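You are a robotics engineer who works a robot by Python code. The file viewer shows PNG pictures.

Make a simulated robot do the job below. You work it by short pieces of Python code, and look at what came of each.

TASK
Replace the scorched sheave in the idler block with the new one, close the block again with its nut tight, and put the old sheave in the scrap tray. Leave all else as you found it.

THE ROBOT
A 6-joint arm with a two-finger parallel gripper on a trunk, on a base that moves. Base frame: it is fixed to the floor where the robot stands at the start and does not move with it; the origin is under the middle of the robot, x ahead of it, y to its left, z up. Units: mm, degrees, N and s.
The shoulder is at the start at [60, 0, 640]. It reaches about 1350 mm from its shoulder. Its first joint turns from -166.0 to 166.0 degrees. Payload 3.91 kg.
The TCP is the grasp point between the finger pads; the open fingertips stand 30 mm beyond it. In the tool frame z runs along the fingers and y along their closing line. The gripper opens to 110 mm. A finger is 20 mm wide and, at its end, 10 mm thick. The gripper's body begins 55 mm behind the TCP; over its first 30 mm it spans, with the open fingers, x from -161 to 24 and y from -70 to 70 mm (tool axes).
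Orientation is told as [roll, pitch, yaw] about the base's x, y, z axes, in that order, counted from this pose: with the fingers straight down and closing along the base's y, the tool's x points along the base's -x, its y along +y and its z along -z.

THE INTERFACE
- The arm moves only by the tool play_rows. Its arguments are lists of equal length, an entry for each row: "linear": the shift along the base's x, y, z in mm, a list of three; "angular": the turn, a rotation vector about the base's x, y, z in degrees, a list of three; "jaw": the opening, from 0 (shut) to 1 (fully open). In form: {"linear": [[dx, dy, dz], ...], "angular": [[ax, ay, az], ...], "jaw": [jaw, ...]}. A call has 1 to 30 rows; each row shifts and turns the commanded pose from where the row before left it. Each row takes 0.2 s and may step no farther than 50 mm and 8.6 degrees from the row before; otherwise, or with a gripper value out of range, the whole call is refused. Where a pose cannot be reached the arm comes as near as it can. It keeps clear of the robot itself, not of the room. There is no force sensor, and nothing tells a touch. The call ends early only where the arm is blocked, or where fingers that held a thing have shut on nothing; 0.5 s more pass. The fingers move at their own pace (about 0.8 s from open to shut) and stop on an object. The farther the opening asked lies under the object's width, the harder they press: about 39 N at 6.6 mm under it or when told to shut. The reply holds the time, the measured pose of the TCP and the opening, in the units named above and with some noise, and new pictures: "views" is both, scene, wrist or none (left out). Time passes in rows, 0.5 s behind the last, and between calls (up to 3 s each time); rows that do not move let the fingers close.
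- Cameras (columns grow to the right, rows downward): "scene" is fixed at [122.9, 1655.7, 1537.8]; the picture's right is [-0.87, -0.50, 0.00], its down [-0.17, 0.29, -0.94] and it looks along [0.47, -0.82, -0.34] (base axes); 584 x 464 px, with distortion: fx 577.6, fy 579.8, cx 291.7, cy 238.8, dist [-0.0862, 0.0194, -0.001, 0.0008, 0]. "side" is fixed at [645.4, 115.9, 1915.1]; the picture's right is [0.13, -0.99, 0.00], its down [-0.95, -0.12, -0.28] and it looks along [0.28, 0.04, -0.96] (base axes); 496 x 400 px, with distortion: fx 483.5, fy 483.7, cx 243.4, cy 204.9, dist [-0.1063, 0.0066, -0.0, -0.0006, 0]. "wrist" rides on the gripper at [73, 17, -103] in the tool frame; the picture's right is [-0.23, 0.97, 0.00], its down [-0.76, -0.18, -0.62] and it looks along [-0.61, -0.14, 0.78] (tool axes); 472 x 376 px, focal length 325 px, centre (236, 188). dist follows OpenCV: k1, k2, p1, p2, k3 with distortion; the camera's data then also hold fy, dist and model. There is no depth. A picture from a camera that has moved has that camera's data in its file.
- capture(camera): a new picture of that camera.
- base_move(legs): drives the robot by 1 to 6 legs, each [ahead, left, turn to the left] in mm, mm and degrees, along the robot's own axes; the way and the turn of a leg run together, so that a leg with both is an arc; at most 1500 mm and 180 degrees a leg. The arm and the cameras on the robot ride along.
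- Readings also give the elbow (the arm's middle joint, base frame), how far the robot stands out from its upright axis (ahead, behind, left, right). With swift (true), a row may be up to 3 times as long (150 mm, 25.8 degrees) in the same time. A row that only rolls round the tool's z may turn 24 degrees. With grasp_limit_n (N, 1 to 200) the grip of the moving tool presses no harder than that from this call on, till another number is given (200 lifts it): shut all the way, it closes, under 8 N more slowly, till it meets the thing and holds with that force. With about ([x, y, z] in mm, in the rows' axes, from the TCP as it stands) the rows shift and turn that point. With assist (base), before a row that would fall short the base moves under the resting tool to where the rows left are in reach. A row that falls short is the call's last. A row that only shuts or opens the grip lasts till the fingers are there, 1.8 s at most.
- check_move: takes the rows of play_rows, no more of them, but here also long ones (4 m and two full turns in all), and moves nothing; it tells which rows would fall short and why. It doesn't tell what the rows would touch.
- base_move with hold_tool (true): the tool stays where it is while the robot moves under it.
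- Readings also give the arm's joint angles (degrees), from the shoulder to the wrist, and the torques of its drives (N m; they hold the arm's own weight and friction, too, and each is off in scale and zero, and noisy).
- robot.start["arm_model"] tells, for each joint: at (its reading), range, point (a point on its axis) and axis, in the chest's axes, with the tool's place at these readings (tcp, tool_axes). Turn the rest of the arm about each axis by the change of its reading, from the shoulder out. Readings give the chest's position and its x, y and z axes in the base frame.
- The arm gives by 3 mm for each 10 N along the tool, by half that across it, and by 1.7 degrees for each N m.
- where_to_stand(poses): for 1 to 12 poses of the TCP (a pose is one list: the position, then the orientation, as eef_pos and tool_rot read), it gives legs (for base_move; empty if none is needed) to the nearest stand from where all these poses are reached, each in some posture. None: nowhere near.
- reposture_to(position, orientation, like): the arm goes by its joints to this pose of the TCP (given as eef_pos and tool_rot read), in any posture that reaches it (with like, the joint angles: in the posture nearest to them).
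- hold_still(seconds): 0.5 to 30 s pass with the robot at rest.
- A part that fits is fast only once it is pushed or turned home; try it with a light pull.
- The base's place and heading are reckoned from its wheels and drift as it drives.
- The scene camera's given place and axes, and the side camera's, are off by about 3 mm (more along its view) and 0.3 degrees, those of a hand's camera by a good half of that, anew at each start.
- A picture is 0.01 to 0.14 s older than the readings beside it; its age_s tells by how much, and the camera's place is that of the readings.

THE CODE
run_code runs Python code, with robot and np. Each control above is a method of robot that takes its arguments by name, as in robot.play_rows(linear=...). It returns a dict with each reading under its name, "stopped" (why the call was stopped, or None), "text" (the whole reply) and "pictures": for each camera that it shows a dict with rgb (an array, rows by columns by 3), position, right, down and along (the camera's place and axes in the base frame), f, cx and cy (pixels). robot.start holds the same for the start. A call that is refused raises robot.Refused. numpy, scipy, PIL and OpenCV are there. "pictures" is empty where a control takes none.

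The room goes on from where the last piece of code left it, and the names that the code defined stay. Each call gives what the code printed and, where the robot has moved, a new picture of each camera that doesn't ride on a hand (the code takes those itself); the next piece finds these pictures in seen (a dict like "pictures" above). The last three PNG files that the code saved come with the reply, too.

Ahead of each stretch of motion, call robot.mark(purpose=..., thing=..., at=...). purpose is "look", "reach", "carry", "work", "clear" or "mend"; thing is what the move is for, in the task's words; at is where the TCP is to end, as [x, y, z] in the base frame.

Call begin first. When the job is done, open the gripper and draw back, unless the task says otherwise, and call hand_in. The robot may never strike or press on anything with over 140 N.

Request:
begin()

```text
The code runs in /workdir/runs/start0.
t: 0.0
eef_pos: [581.7, -115.9, 1073.6]
tool_rot: [0.0, 0.1, -0.1]
grip_width: 109.8
joint angles: [12.5, -5.9, 0.0, 96.0, 0.0, 89.9, -12.5]
joint torques: [-2.08, -15.74, -1.38, -27.33, 0.15, -0.17, -0.2]
elbow: [45.7, 3.3, 1236.7]
robot x, y, heading: [-0.5, 2.4, 0.0]
stands out: [745.0, 305.0, 305.0, 305.0]
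chest position: [60.8, 0.5, 639.6]
chest axes: [[1.0, 0.0, -0.0025], [0.0, 1.0, 0.0003], [0.0025, -0.0003, 1.0]]
at 0 s; pictures: scene, side
```

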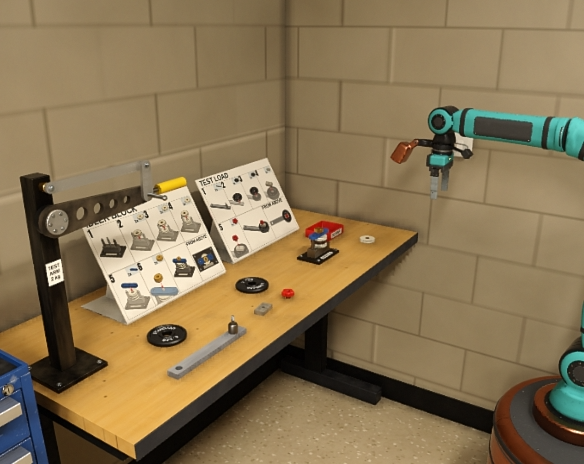

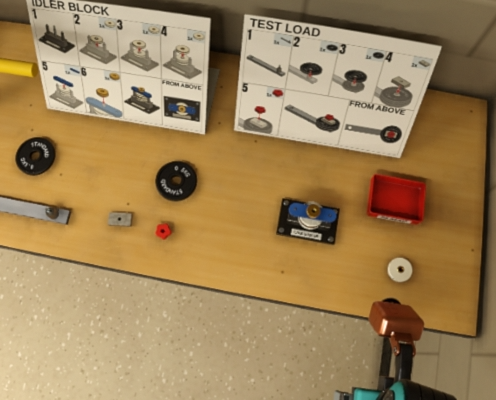

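```python
from PIL import Image
import cv2
print(robot.start.keys())
for k,v in robot.start.items():
    if k!='pictures': print(k, v)
P=robot.start['pictures']
for k,v in P.items(): print(k,{a:b for a,b in v.items() if a!='rgb'})
def crop(p,box,s,name):
    im=Image.fromarray(p['rgb'] if isinstance(p,dict) else p).crop(box)
    im=im.resize((int(im.width*s),int(im.height*s)),Image.BICUBIC); im.save(name)
crop(P['side'],(20,0,230,140),6,'a.png')
crop(P['side'],(260,160,440,300),7,'b.png')
crop(P['scene'],(80,150,400,340),4,'c.png')
```

```text
dict_keys(['stopped', 'text', 't', 'eef_pos', 'tool_rot', 'grip_width', 'joint angles', 'joint torques', 'elbow', 'robot x, y, heading', 'stands out', 'chest position', 'chest axes', 'pictures', 'arm_model'])
stopped None
text t: 0.0
eef_pos: [581.7, -115.9, 1073.6]
tool_rot: [0.0, 0.1, -0.1]
grip_width: 109.8
joint angles: [12.5, -5.9, 0.0, 96.0, 0.0, 89.9, -12.5]
joint torques: [-2.08, -15.74, -1.38, -27.33, 0.15, -0.17, -0.2]
elbow: [45.7, 3.3, 1236.7]
robot x, y, heading: [-0.5, 2.4, 0.0]
stands out: [745.0, 305.0, 305.0, 305.0]
chest position: [60.8, 0.5, 639.6]
chest axes: [[1.0, 0.0, -0.0025], [0.0, 1.0, 0.0003], [0.0025, -0.0003, 1.0]]
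t 0.0
eef_pos [581.7, -115.9, 1073.6]
tool_rot [0.0, 0.1, -0.1]
grip_width 109.8
joint angles [12.5, -5.9, 0.0, 96.0, 0.0, 89.9, -12.5]
joint torques [-2.08, -15.74, -1.38, -27.33, 0.15, -0.17, -0.2]
elbow [45.7, 3.3, 1236.7]
robot x, y, heading [-0.5, 2.4, 0.0]
stands out [745.0, 305.0, 305.0, 305.0]
chest position [60.8, 0.5, 639.6]
chest axes [[1.0, 0.0, -0.0025], [0.0, 1.0, 0.0003], [0.0025, -0.0003, 1.0]]
arm_model {'at': [12.53, -5.92, 0.0, 95.96, 0.01, 89.87, -12.52], 'range': [[-164.0, 164.0], [-84.0, 118.0], [0.0, 0.0], [2.0, 147.0], [-164.0, 164.0], [-115.0, 115.0], [-172.0, 172.0]], 'point': [[-1.2, 0.2, -149.3], [-1.6, 0.2, 0.7], [-19.9, 4.3, 177.5], [-17.9, 3.7, 595.0], [153.0, -34.3, 641.6], [516.2, -115.0, 642.3], [516.5, -115.0, 572.3]], 'axis': [[0.0025, -0.0003, -1.0], [0.2169, 0.9762, 0.0002], [0.0, 0.0, 0.0], [0.2169, 0.9762, 0.0002], [0.9762, -0.2169, 0.0018], [0.2169, 0.9762, 0.0005], [0.0041, -0.0004, -1.0]], 'slides': [False, False, False, False, False, False, False], 'tcp': [517.1, -115.1, 437.3], 'tool_axes': [[-1.0, 0.0001, -0.0041], [0.0001, 1.0, -0.0004], [0.0041, -0.0004, -1.0]]}
scene {'position': array([ 122.9, 1655.7, 1537.8]), 'right': array([-0.8687, -0.4953,  0.    ]), 'down': array([-0.1678,  0.2944, -0.9408]), 'along': array([ 0.466 , -0.8173, -0.3389]), 'f': 577.6, 'cx': 291.7, 'cy': 238.8, 'fy': 579.8, 'dist': array([-0.0862,  0.0194, -0.001 ,  0.0008,  0.    ]), 'model': 'radial', 'age_s': 0.109}
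wrist {'position': array([ 509.9,  -97.8, 1176.7]), 'right': array([ 2.266e-01,  9.740e-01, -3.000e-04]), 'down': array([ 0.7625, -0.1772,  0.6223]), 'along': array([ 0.606 , -0.1412, -0.7828]), 'f': 324.9, 'cx': 236.0, 'cy': 188.0, 'age_s': 0.1}
side {'position': array([ 645.4,  115.9, 1915.1]), 'right': array([ 0.1298, -0.9915,  0.    ]), 'down': array([-0.9506, -0.1245, -0.2845]), 'along': array([ 0.2821,  0.0369, -0.9587]), 'f': 483.5, 'cx': 243.4, 'cy': 204.9, 'fy': 483.7, 'dist': array([-0.1063,  0.0066, -0.    , -0.0006,  0.    ]), 'model': 'radial', 'age_s': 0.092}
at 0 s; pictures: a.png, b.png, c.png
```

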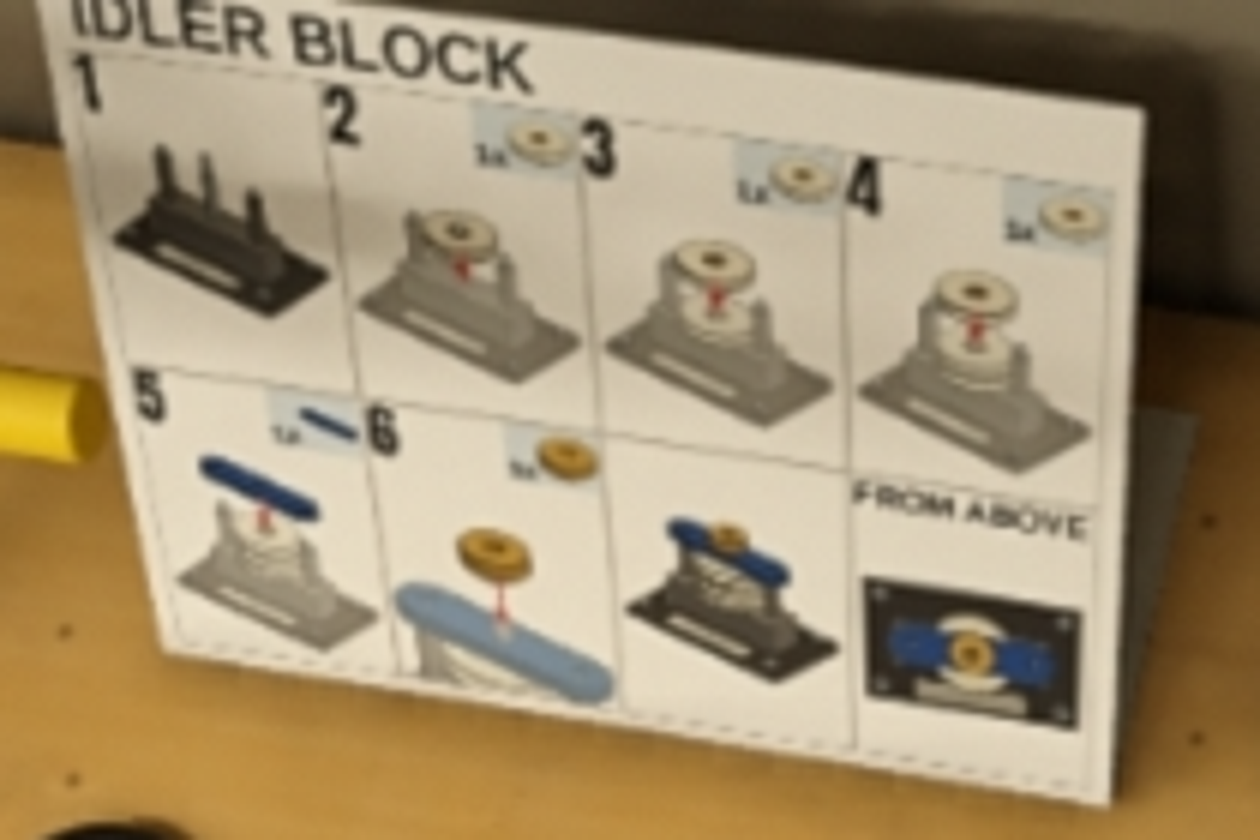

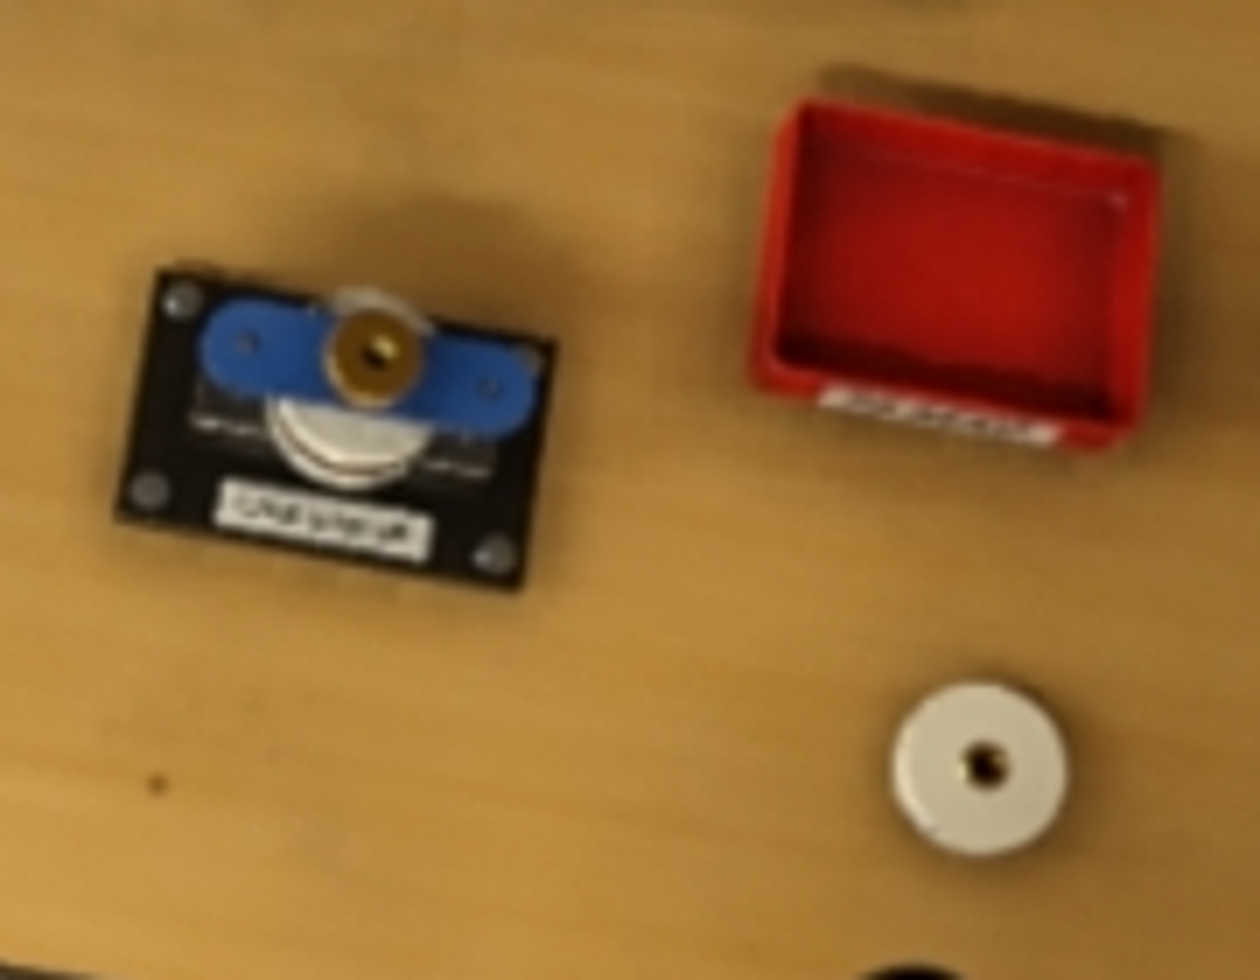

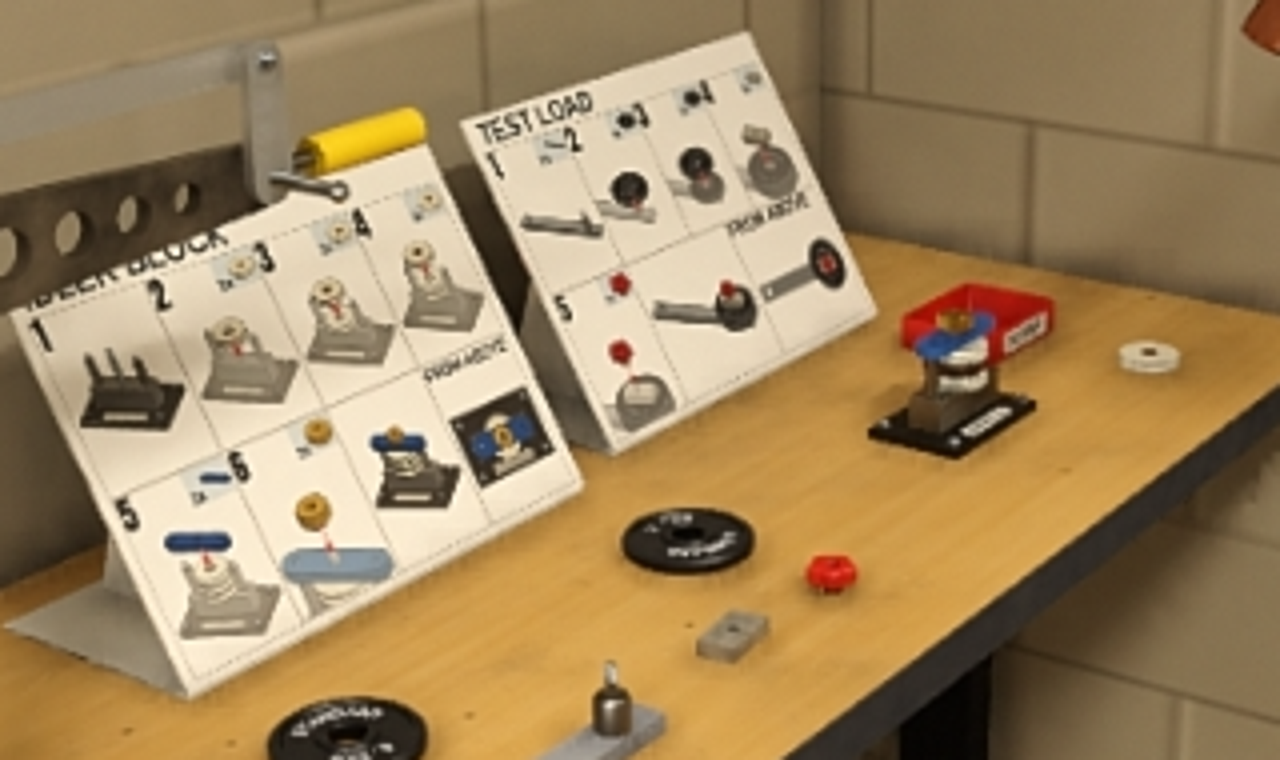

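```python
def cap(cam,n=1):
    ps=[robot.capture(camera=cam)['pictures'][cam] for _ in range(n)]
    p=dict(ps[0])
    p['rgb']=np.clip(np.mean([q['rgb'].astype(float) for q in ps],0)+.5,0,255).astype(np.uint8)
    for k in ('position','right','down','along'):
        p[k]=np.mean([q[k] for q in ps],0)
    return p
S0=cap('scene',6); D0=cap('side',6); W0=cap('wrist',4)
crop(W0,(0,0,472,376),2.5,'a.png')
crop(S0,(285,210,385,275),12,'b.png')
crop(S0,(370,90,490,220),7,'c.png')
```

```text
at 0 s; pictures: a.png, b.png, c.png
```

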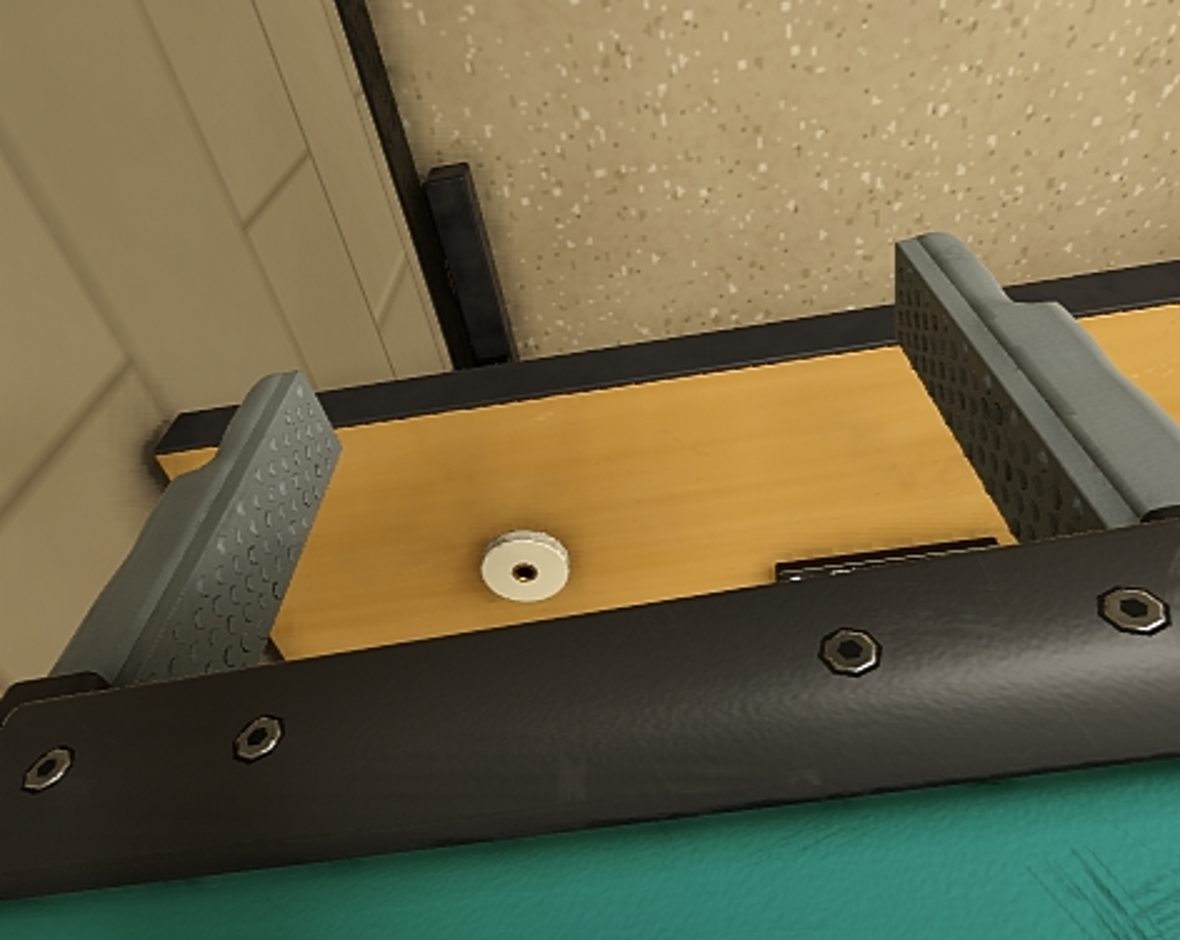

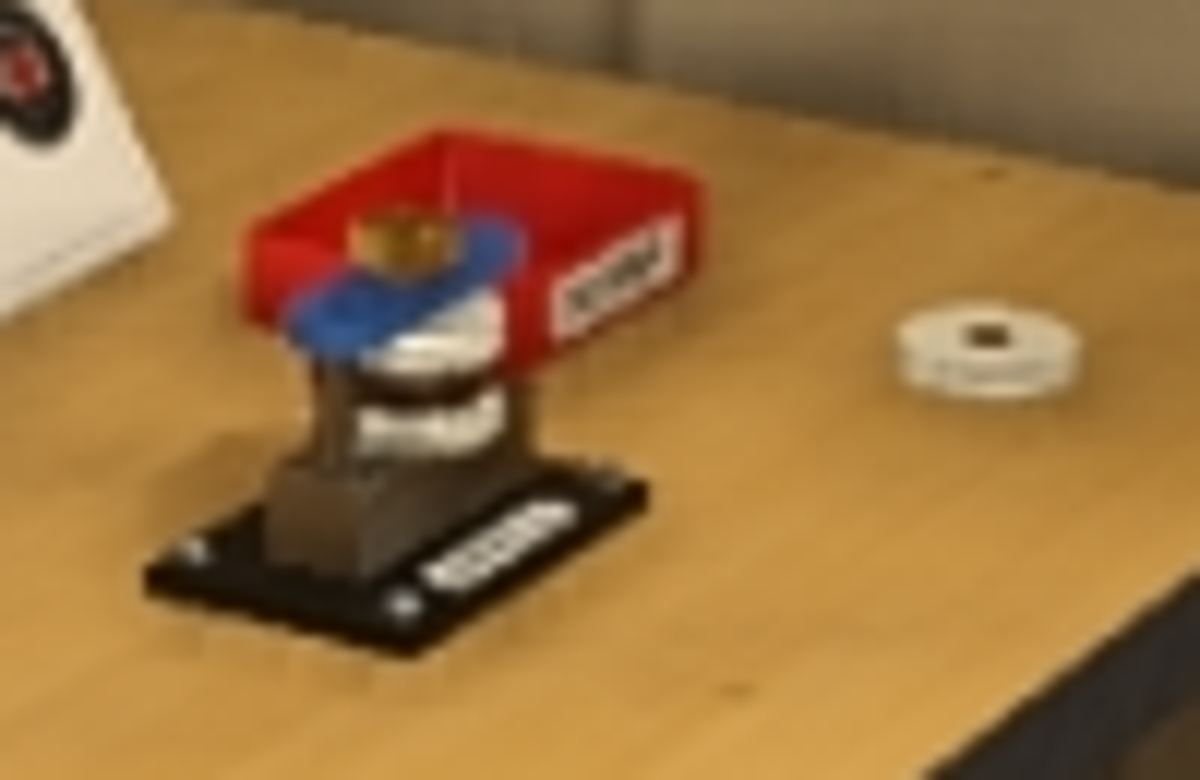

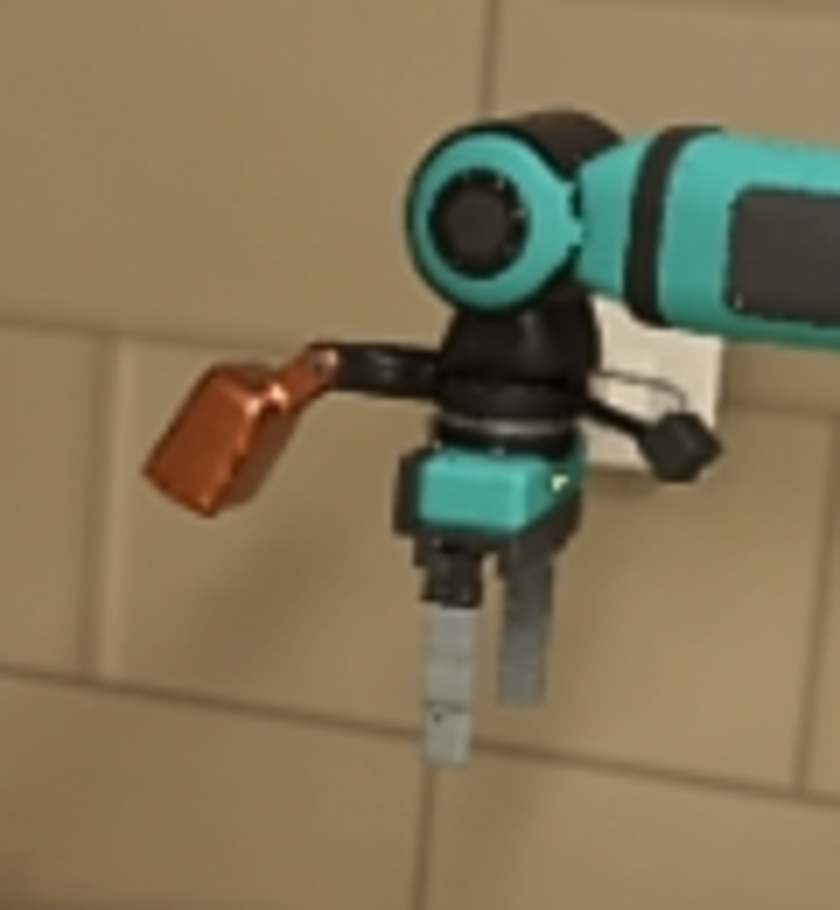

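```python
def Kd(p):
    K=np.array([[p['f'],0,p['cx']],[0,p.get('fy',p['f']),p['cy']],[0,0,1.]])
    return K,np.array(p.get('dist',np.zeros(5)),float)
def Rm(p):
    R=np.array([p['right'],p['down'],p['along']],float).T
    u,_,vt=np.linalg.svd(R); return u@vt
def ray(p,uv):
    K,d=Kd(p)
    x=cv2.undistortPoints(np.array(uv,float).reshape(1,1,2),K,d).ravel()
    v=Rm(p)@np.array([x[0],x[1],1]); return np.array(p['position'],float),v/np.linalg.norm(v)
def proj(p,X):
    K,d=Kd(p); X=np.atleast_2d(np.array(X,float))
    c=(X-p['position'])@Rm(p)
    return cv2.projectPoints(c,np.zeros(3),np.zeros(3),K,d)[0].reshape(-1,2)
def onz(p,uv,z):
    o,v=ray(p,uv); return o+v*(z-o[2])/v[2]
def tri(*obs):
    A=np.zeros((3,3));b=np.zeros(3);rs=[ray(p,uv) for p,uv in obs]
    for o,v in rs:
        M=np.eye(3)-np.outer(v,v);A+=M;b+=M@o
    X=np.linalg.solve(A,b)
    return X.round(1),[round(float(np.linalg.norm(np.cross(X-o,v))),1) for o,v in rs]
np.set_printoptions(suppress=True,precision=2)
def c2(box,s,x,y): return (box[0]+x/s-.5, box[1]+y/s-.5)
sd=lambda x,y:(D0,c2((260,160),7,x,y)); sc=lambda x,y:(S0,c2((285,210),12,x,y)); wr=lambda x,y:(W0,c2((0,0),2.5,x,y))
print('new sheave',tri(sd(985,765),sc(988,335)),tri(sd(985,765),sc(988,335),wr(524,572)),tri(sd(985,765),wr(524,572)))
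print('nut',tri(sd(377,350),sc(405,225)))
print('corner near-left',tri(sd(113,520),sc(410,640)))
print('corner far-left',tri(sd(160,270),sc(145,570)))
print('corner near-right',tri(sd(522,588),sc(648,485)))
print('screw near-left',tri(sd(148,490),sc(403,603)))
print('screw far-left',tri(sd(182,300),sc(192,550)))
print('screw near-right',tri(sd(494,553),sc(608,477)))
print('plate L',tri(sd(250,343),sc(340,315)))
print('plate R',tri(sd(491,386),sc(478,238)))
print('tray',tri(sd(800,100),sc(245,240)),tri(sd(1160,165),sc(445,125)),tri(sd(1135,430),sc(705,180)))
crop(D0,(270,185,350,255),14,'a.png')
crop(D0,(30,50,130,130),12,'b.png')
crop(D0,(30,10,130,70),12,'c.png')
```

```text
new sheave (array([ 866.8, -217.3,  823.6]), [5.4, 5.4]) (array([ 866. , -221.7,  817.3]), [3.1, 9.3, 6.6]) (array([ 864.4, -224. ,  809.7]), [0.6, 0.6])
nut (array([955.7,   4.5, 908.9]), [4.9, 4.9])
corner near-left (array([914.3,  76.7, 817.1]), [5.9, 5.9])
corner far-left (array([1002.1,   70.4,  818.2]), [5.2, 5.2])
corner near-right (array([907.9, -61. , 818.4]), [5.3, 5.3])
screw near-left (array([923.4,  66. , 822.8]), [4.6, 4.6])
screw far-left (array([991.1,  62.2, 823.5]), [5.6, 5.6])
screw near-right (array([916.7, -50.3, 822.9]), [4.5, 4.5])
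plate L (array([956.7,  42.6, 893.8]), [4.3, 4.3])
plate R (array([952.4, -34.2, 894.4]), [4.3, 4.3])
tray (array([1084.2, -139.6,  839.6]), [5.2, 5.2]) (array([1076.7, -263.7,  843.3]), [6.0, 6.0]) (array([ 981.6, -257.6,  842.5]), [5.4, 5.4])
at 0 s; pictures: a.png, b.png, c.png
```

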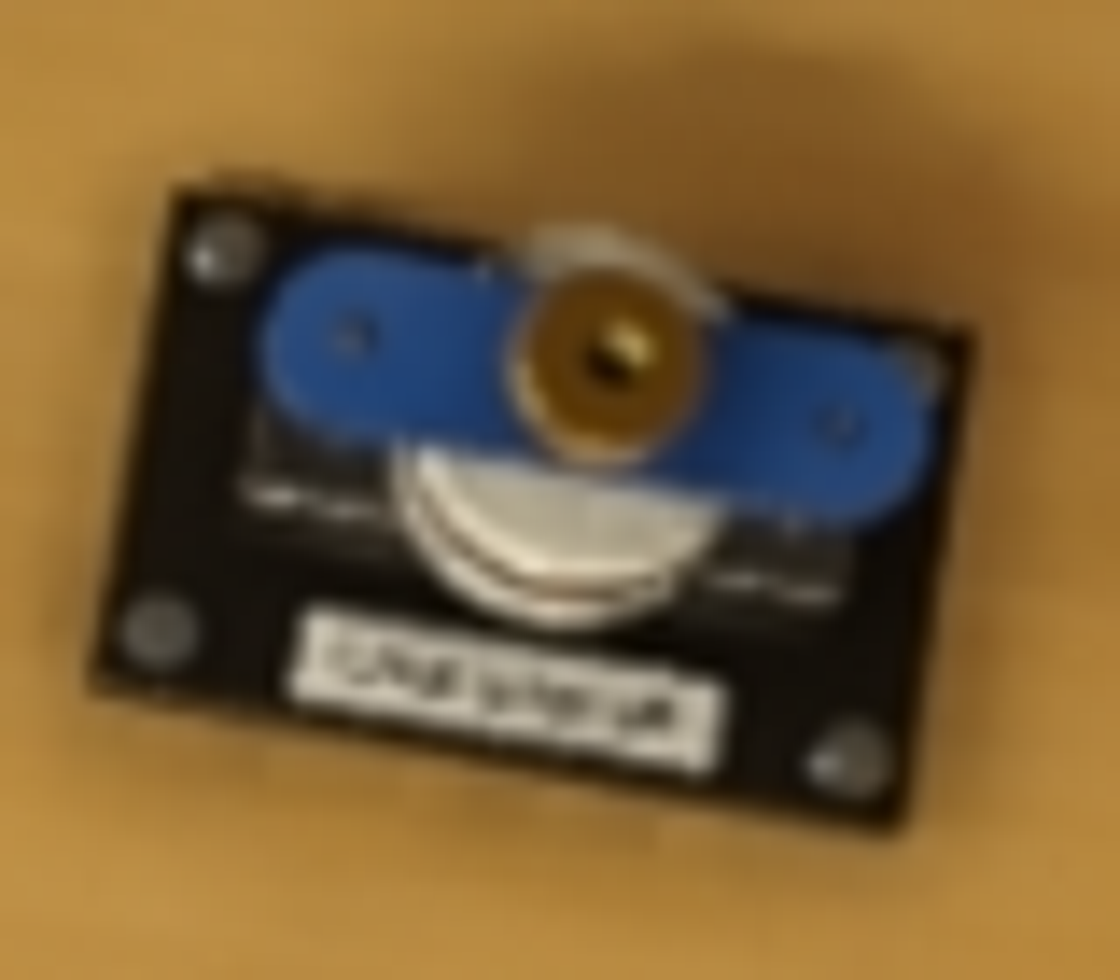

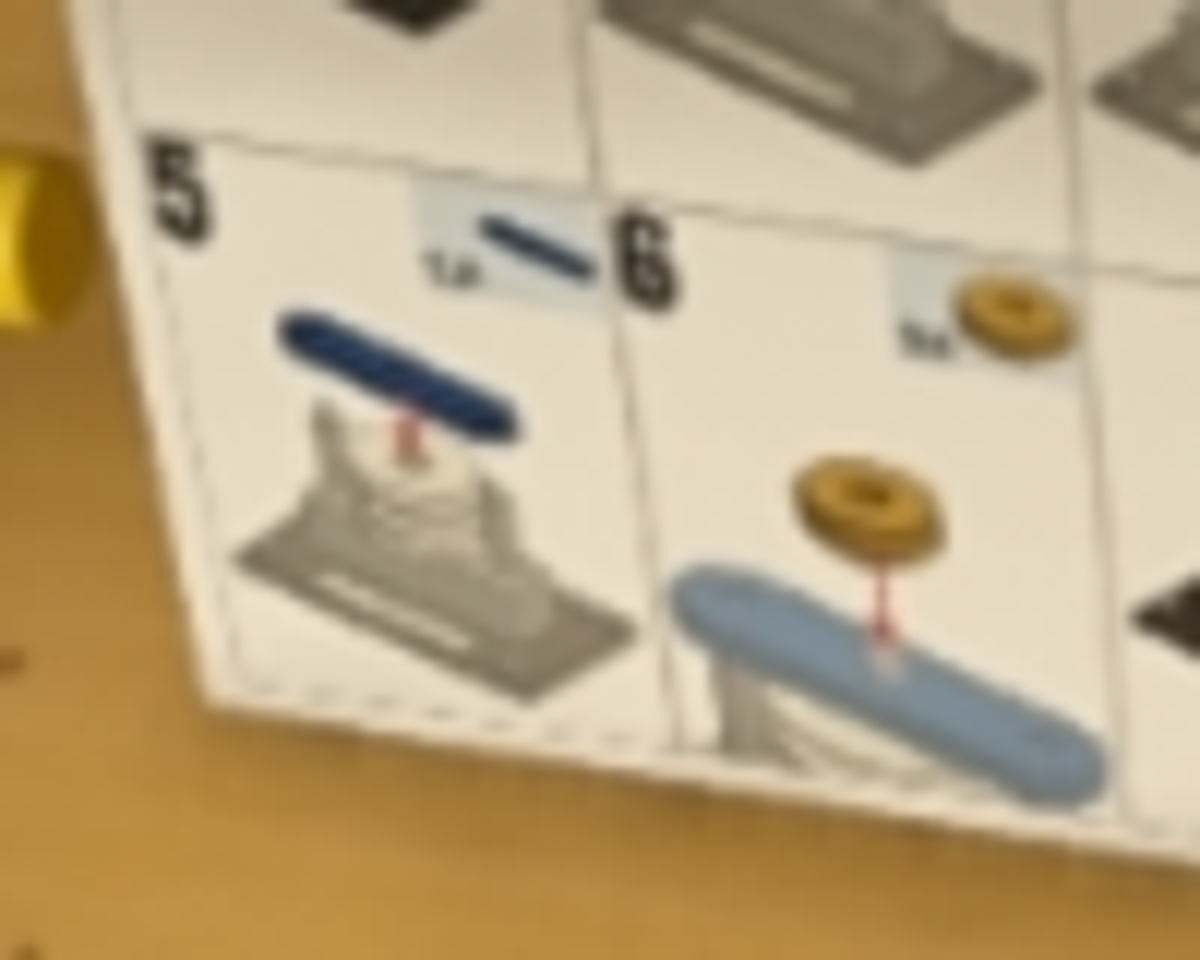

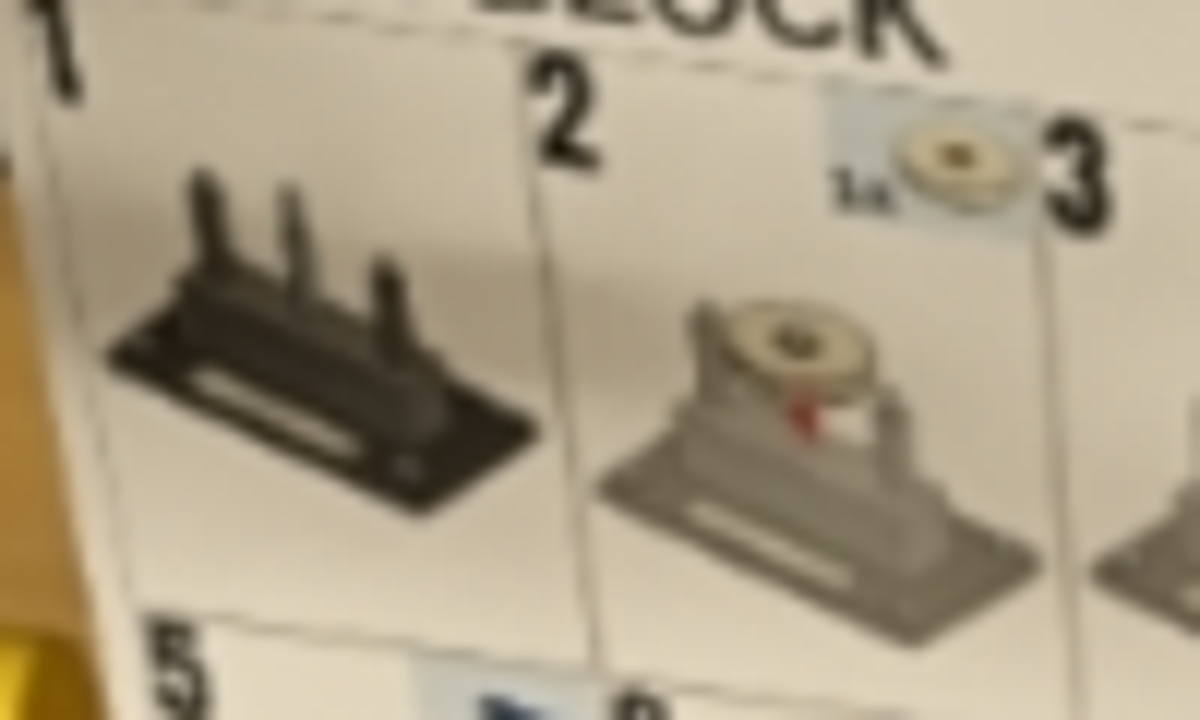

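```python
r=robot.capture(camera='wrist'); print(r.keys()); print(r['text'])
ps=[robot.capture(camera='wrist')['pictures']['wrist'] for _ in range(6)]
for p in ps: print(p['position'],np.round(p['along'],4).tolist(),np.round(p['right'],4).tolist())
print(robot.where_to_stand(poses=[[955,4,920,0,0,-165],[955,4,980,0,0,165],[1030,-200,950,0,0,-90],[865,-222,830,0,0,-90],[850,120,830,0,0,-90]])['text'])
for n,uv in dict(edgeL=(0,246),edgeR=(476,335),cardL=(235,130),cardR=(400,158),redknob=(164,231),weight=(176,180),tray=(397,198)).items(): print(n,onz(D0,uv,800))
print('card top',tri((D0,(245,14)),(S0,(195,181))),tri((D0,(441,46)),(S0,(267,158))))
```

```text
dict_keys(['stopped', 'text', 'taken', 'pictures'])
taken
[ 509.9  -97.8 1176.7] [0.606, -0.1412, -0.7828] [0.2266, 0.974, -0.0003]
[ 509.9  -97.8 1176.7] [0.606, -0.1412, -0.7828] [0.2266, 0.974, -0.0003]
[ 509.9  -97.8 1176.7] [0.606, -0.1412, -0.7828] [0.2266, 0.974, -0.0003]
[ 509.9  -97.8 1176.7] [0.606, -0.1412, -0.7828] [0.2266, 0.974, -0.0003]
[ 509.9  -97.8 1176.7] [0.606, -0.1412, -0.7828] [0.2266, 0.974, -0.0003]
[ 509.9  -97.8 1176.7] [0.606, -0.1412, -0.7828] [0.2266, 0.974, -0.0003]
legs: [[225.0, 0.0, 0.0]]
edgeL [794.76 727.54 800.  ]
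edgeR [ 733.48 -412.73  800.  ]
cardL [1166.55  205.51  800.  ]
cardR [1146.26 -215.06  800.  ]
redknob [884.96 337.39 800.  ]
weight [1015.12  330.7   800.  ]
tray [1039.69 -211.13  800.  ]
card top (array([1315.8,  201.5, 1069.4]), [4.5, 4.5]) (array([1294.9, -214.8, 1072.4]), [4.5, 4.5])
at 0 s; pictures: scene, side
```

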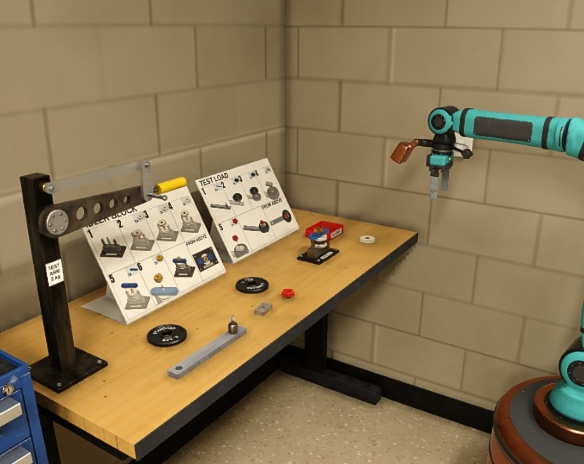

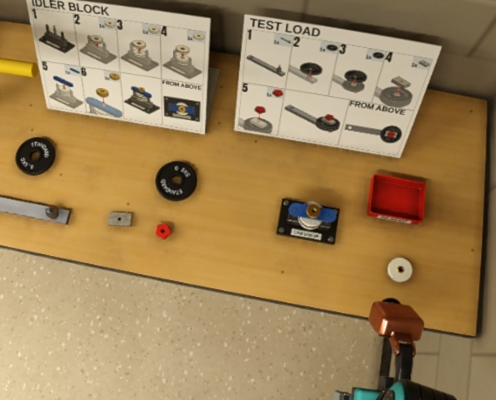

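```python
from scipy.spatial.transform import Rotation as Rot
from scipy.optimize import least_squares
AM=robot.start['arm_model']
def fk(q,r=robot.start):
    R=np.eye(3);t=np.zeros(3)
    for i in range(7):
        a=np.array(AM['axis'][i]);
        if np.linalg.norm(a)<.5: continue
        a=a/np.linalg.norm(a);p=np.array(AM['point'][i])
        Ri=Rot.from_rotvec(a*np.radians(q[i]-AM['at'][i])).as_matrix()
        t=t+R@(p-Ri@p);R=R@Ri
    C=np.array(r['chest axes']).T
    return np.array(r['chest position'])+C@(R@np.array(AM['tcp'])+t), C@R@np.array(AM['tool_axes']).T
R0=np.diag([-1.,1,-1])
def Rt(rpy): return Rot.from_euler('xyz',rpy,degrees=True).as_matrix()@R0
def ik(p,yaw,r=robot.start):
    def f(x):
        q=[x[0],x[1],0,x[2],x[3],x[4],x[5]];t,R=fk(q,r)
        return np.r_[t-p,Rot.from_matrix(R@Rt([0,0,yaw]).T).as_rotvec()*500]
    s=least_squares(f,[0,30,60,0,90,-yaw]); return s.x.round(1),round(s.cost,2)
print(fk(robot.start['joint angles']))
for ps in [[955,4,920,0,0,-165],[955,4,980,0,0,165],[955,4,1020,0,0,-90],[1030,-200,950,0,0,-90],[1030,-200,900,0,0,-90],[1020,-200,840,0,0,-90],[865,-222,830,0,0,-90],[850,120,830,0,0,-90]]:
    print(ps,robot.where_to_stand(poses=[ps])['text'],ik(np.array(ps[:3]),ps[5]))
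    d=np.array(ps[:3])-robot.start['eef_pos']
    print('   ',robot.check_move(linear=[d.tolist()],angular=[[0,0,ps[5]]],jaw=[1])['text'])
```

```text
(array([ 578.98, -114.48, 1075.  ]), array([[-1., -0.,  0.],
       [-0.,  1.,  0.],
       [-0.,  0., -1.]]))
[955, 4, 920, 0, 0, -165] legs: [[150.0, 0.0, 0.0]] (array([ -0.2,  31.2,  63.4,  -0. ,  85.3, 165.2]), np.float64(0.0))
    every row is in reach
[955, 4, 980, 0, 0, 165] legs: [[150.0, 0.0, 0.0]] (array([  -0.2,   31.7,   56.4,   -0. ,   91.9, -164.8]), np.float64(0.0))
    every row is in reach
[955, 4, 1020, 0, 0, -90] legs: [[225.0, 0.0, 0.0]] (array([-0.2, 32.5, 50.8, -0. , 96.7, 90.2]), np.float64(0.0))
    every row is in reach
[1030, -200, 950, 0, 0, -90] legs: [[225.0, 0.0, 0.0]] (array([11.7, 46.2, 34.1, -0. , 99.7, 78.3]), np.float64(0.0))
    every row is in reach
[1030, -200, 900, 0, 0, -90] legs: [[225.0, 0.0, 0.0]] (array([11.7, 44.3, 42.9, -0. , 92.8, 78.3]), np.float64(0.0))
    every row is in reach
[1020, -200, 840, 0, 0, -90] legs: [[150.0, 0.0, 0.0]] (array([11.8, 42.2, 53. , -0. , 84.8, 78.2]), np.float64(0.0))
    every row is in reach
[865, -222, 830, 0, 0, -90] legs: [] (array([15.5, 25.8, 81.5, -0. , 72.7, 74.6]), np.float64(0.0))
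    every row is in reach
[850, 120, 830, 0, 0, -90] legs: [] (array([-8.6, 22.3, 86.9, -0. , 70.8, 98.6]), np.float64(0.0))
    every row is in reach
at 0 s; pictures: scene, side
```

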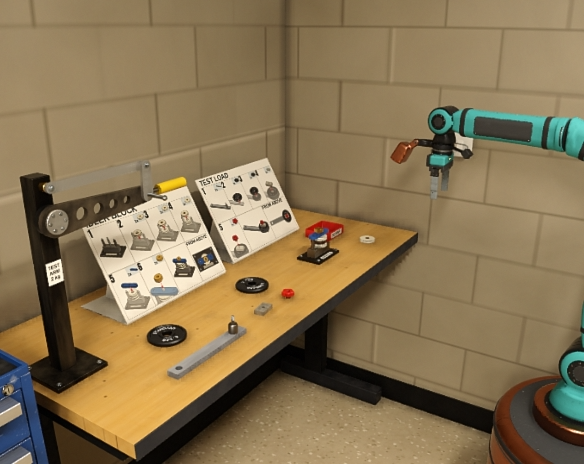

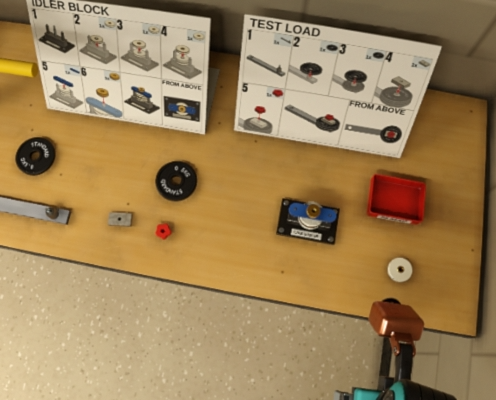

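```python
cmd=np.array([581.7,-115.9,1073.6,0.0]); jaw_mm=110.
LOG=[]
def play(pts,jaws,show=True,**kw):
    """pts: absolute [x,y,z,yaw] per row"""
    global cmd,jaw_mm,last
    pts=np.array(pts,float); d=np.diff(np.vstack([cmd,pts]),axis=0)
    r=robot.play_rows(linear=d[:,:3].tolist(),angular=[[0,0,float(a)] for a in d[:,3]],jaw=[float(np.clip(j/110,0,1)) for j in jaws],**kw)
    cmd=pts[-1].copy(); jaw_mm=float(jaws[-1]); last=r
    w=robot.capture(camera='wrist')['pictures']['wrist']
    LOG.append(dict(cmd=cmd.copy(),jaw=jaw_mm,r={k:v for k,v in r.items() if k!='pictures'},w=w))
    if show: print(len(LOG)-1,'cmd',cmd,'| pos',r['eef_pos'],r['tool_rot'],'grip',r['grip_width'],'stop',r['stopped'],'\n   q',r['joint angles'],'tq',r['joint torques'],'t',r['t'])
    if r['stopped']: print(r['text'])
    return r
def ease(n,a=0.25):
    t=np.linspace(0,1,2001); v=np.minimum(1,np.minimum(t,1-t)/a); s=np.cumsum(v); s=(s-s[0])/(s[-1]-s[0])
    return np.interp(np.arange(1,n+1)/n,t,s)
def line(to,jaw=None,v=40,w=8.4,n=None,a=0.25,**kw):
    to=np.array(to,float); d=to-cmd
    if n is None: n=max(2,int(np.ceil(max(np.linalg.norm(d[:3])/v,abs(d[3])/w)/(1-a))))
    s=ease(n,a); j=jaw_mm if jaw is None else jaw
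    return play(cmd+np.outer(s,d),[j]*n,**kw)
robot.mark(purpose='reach',thing='nut of the idler block',at=[955,4,920])
r=line([945,2,1005,-105],v=45,a=0.2)
W1=cap('wrist',4); print(W1['position'])
crop(W1,(0,0,472,376),2.5,'a.png')
```

```text
0 cmd [ 945.    2. 1005. -105.] | pos [943.8, 1.6, 1005.9] [0.0, -0.1, -104.8] grip 109.8 stop None 
   q [-0.1, 29.9, 0.0, 55.9, -0.1, 93.9, 104.9] tq [-2.93, -45.58, -1.27, -26.13, -0.12, 0.0, -0.13] t 4.5
[ 979.1   68.8 1109.7]
at 4 s; pictures: scene, side, a.png
```

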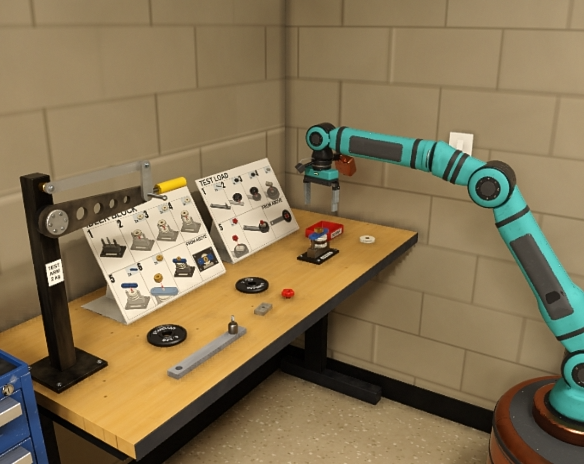

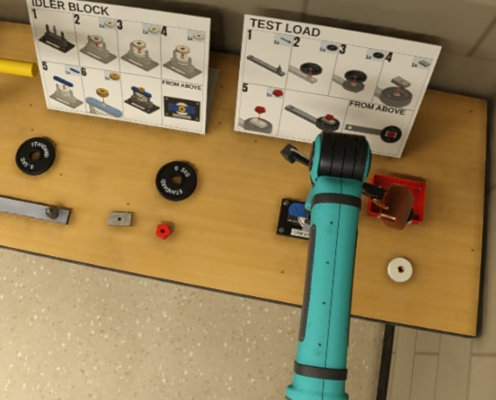

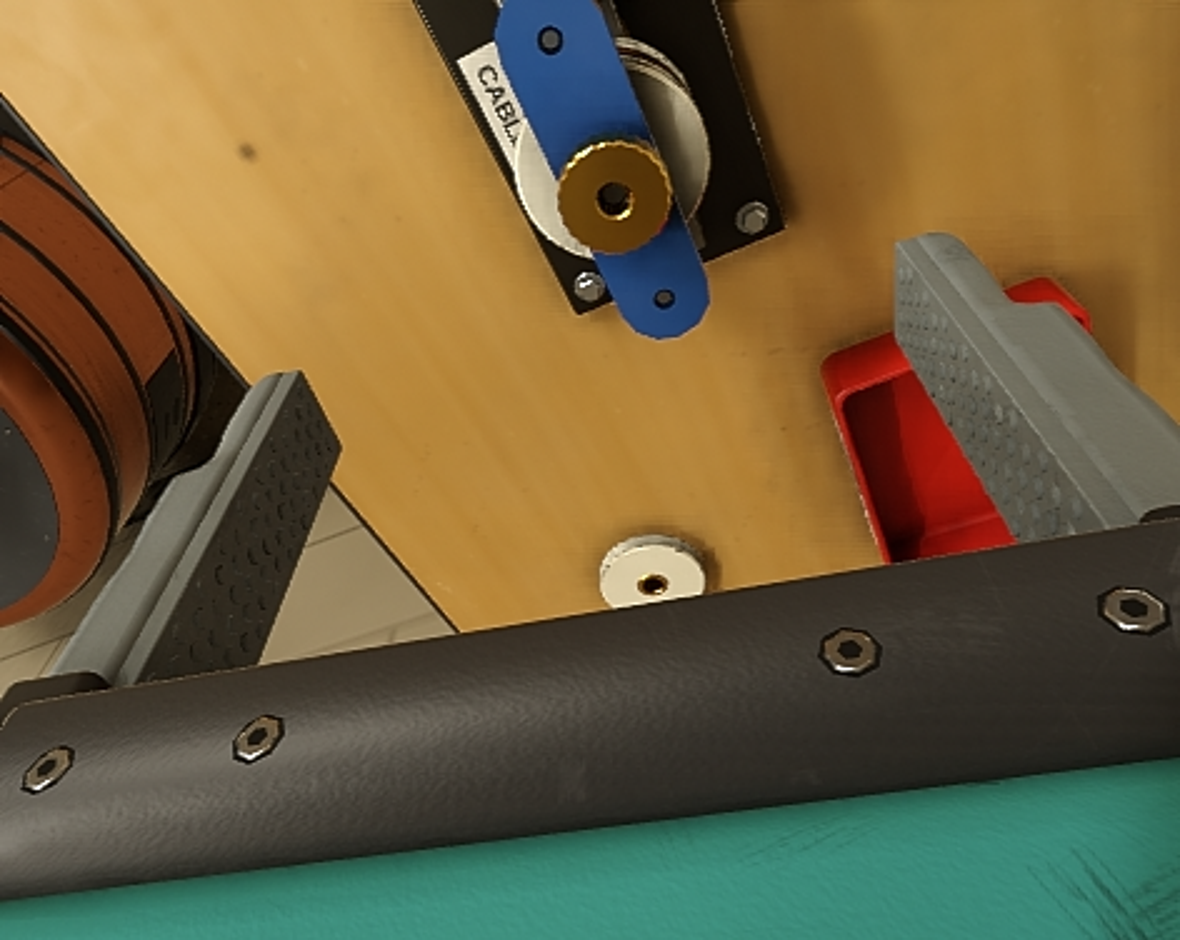

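```python
w1=lambda x,y:(W1,c2((0,0),2.5,x,y))
print('new sheave',tri(wr(524,572),w1(653,584)),tri(sd(985,765),w1(653,584)))
print('nut',tri(sd(377,350),w1(615,199)),tri(sc(405,225),w1(615,199)))
print('plate L',tri(sd(250,343),w1(550,40)),tri(sc(340,315),w1(550,40)))
print('plate R',tri(sd(491,386),w1(664,298)))
print('screw near-right',tri(sd(494,553),w1(589,287)))
crop(W1,(160,0,330,145),7,'a.png')
```

```text
new sheave (array([ 861.4, -223.3,  812.7]), [0.3, 0.3]) (array([ 862.8, -221.1,  815.3]), [0.7, 0.7])
nut (array([950.2,   2.7, 911.8]), [0.5, 0.5]) (array([954.9,   5.6, 912.3]), [5.2, 5.2])
plate L (array([951.7,  39.8, 897.7]), [1.6, 1.6]) (array([956.4,  40.8, 895.6]), [5.5, 5.5])
plate R (array([947.6, -35.3, 896.3]), [0.0, 0.0])
screw near-right (array([912.9, -52.7, 822.6]), [0.9, 0.9])
at 4 s; pictures: a.png
```

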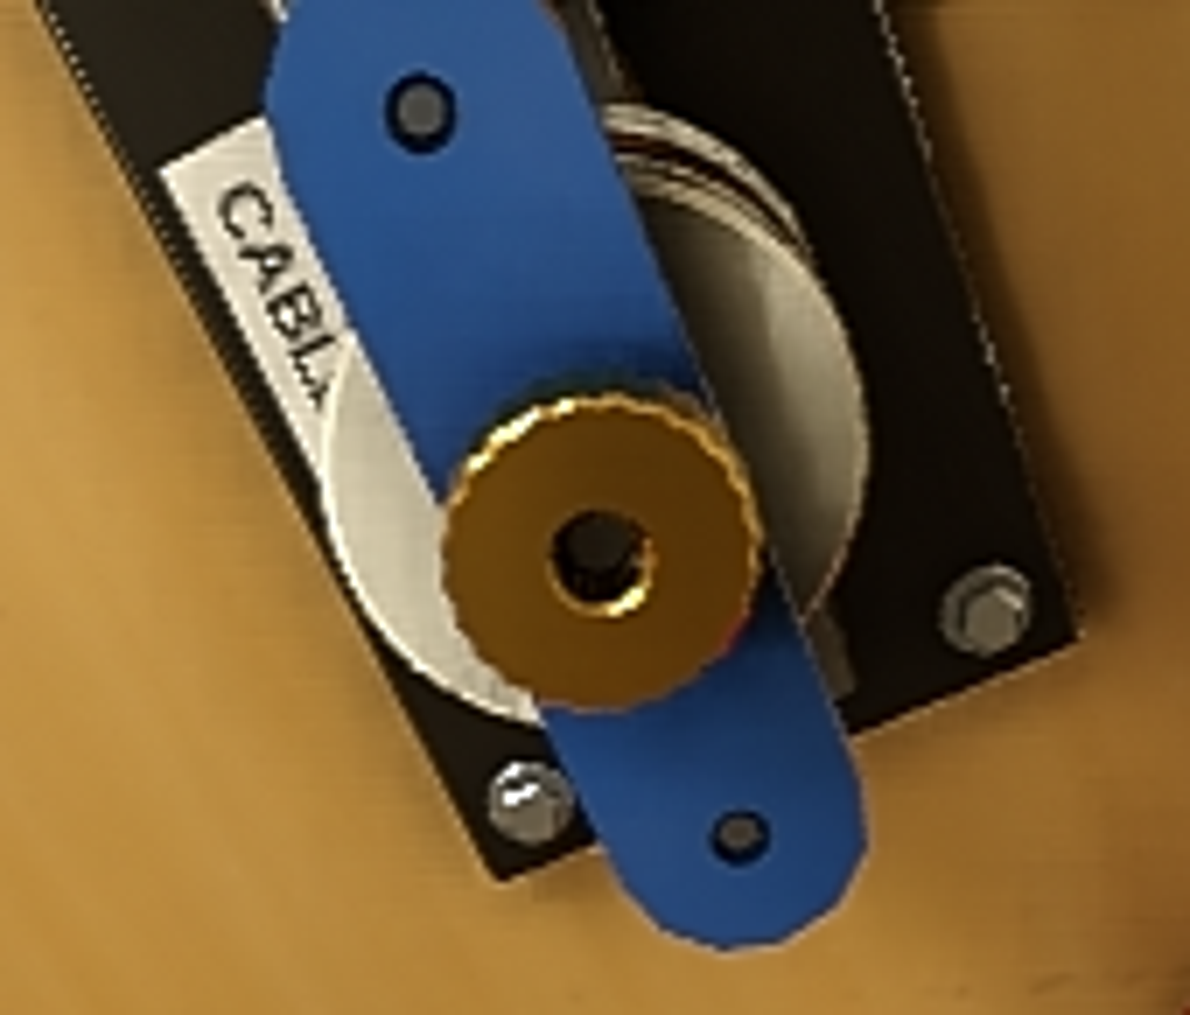

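```python
r=line([951,3,962,-166],jaw=52,a=0.2)
W2=cap('wrist',4); print(W2['position'])
crop(W2,(0,0,472,376),2.5,'a.png')
crop(W2,(130,0,350,170),6,'b.png')
```

```text
1 cmd [ 951.    3.  962. -166.] | pos [952.4, 2.3, 963.1] [0.2, 0.1, -166.1] grip 52.0 stop None 
   q [-0.2, 30.1, 0.0, 60.1, -0.1, 89.4, 166.2] tq [-1.91, -44.49, -1.55, -26.78, 0.1, 0.11, -0.21] t 7.1
[1025.9    3.9 1066.5]
at 7 s; pictures: scene, side, a.png, b.png
```

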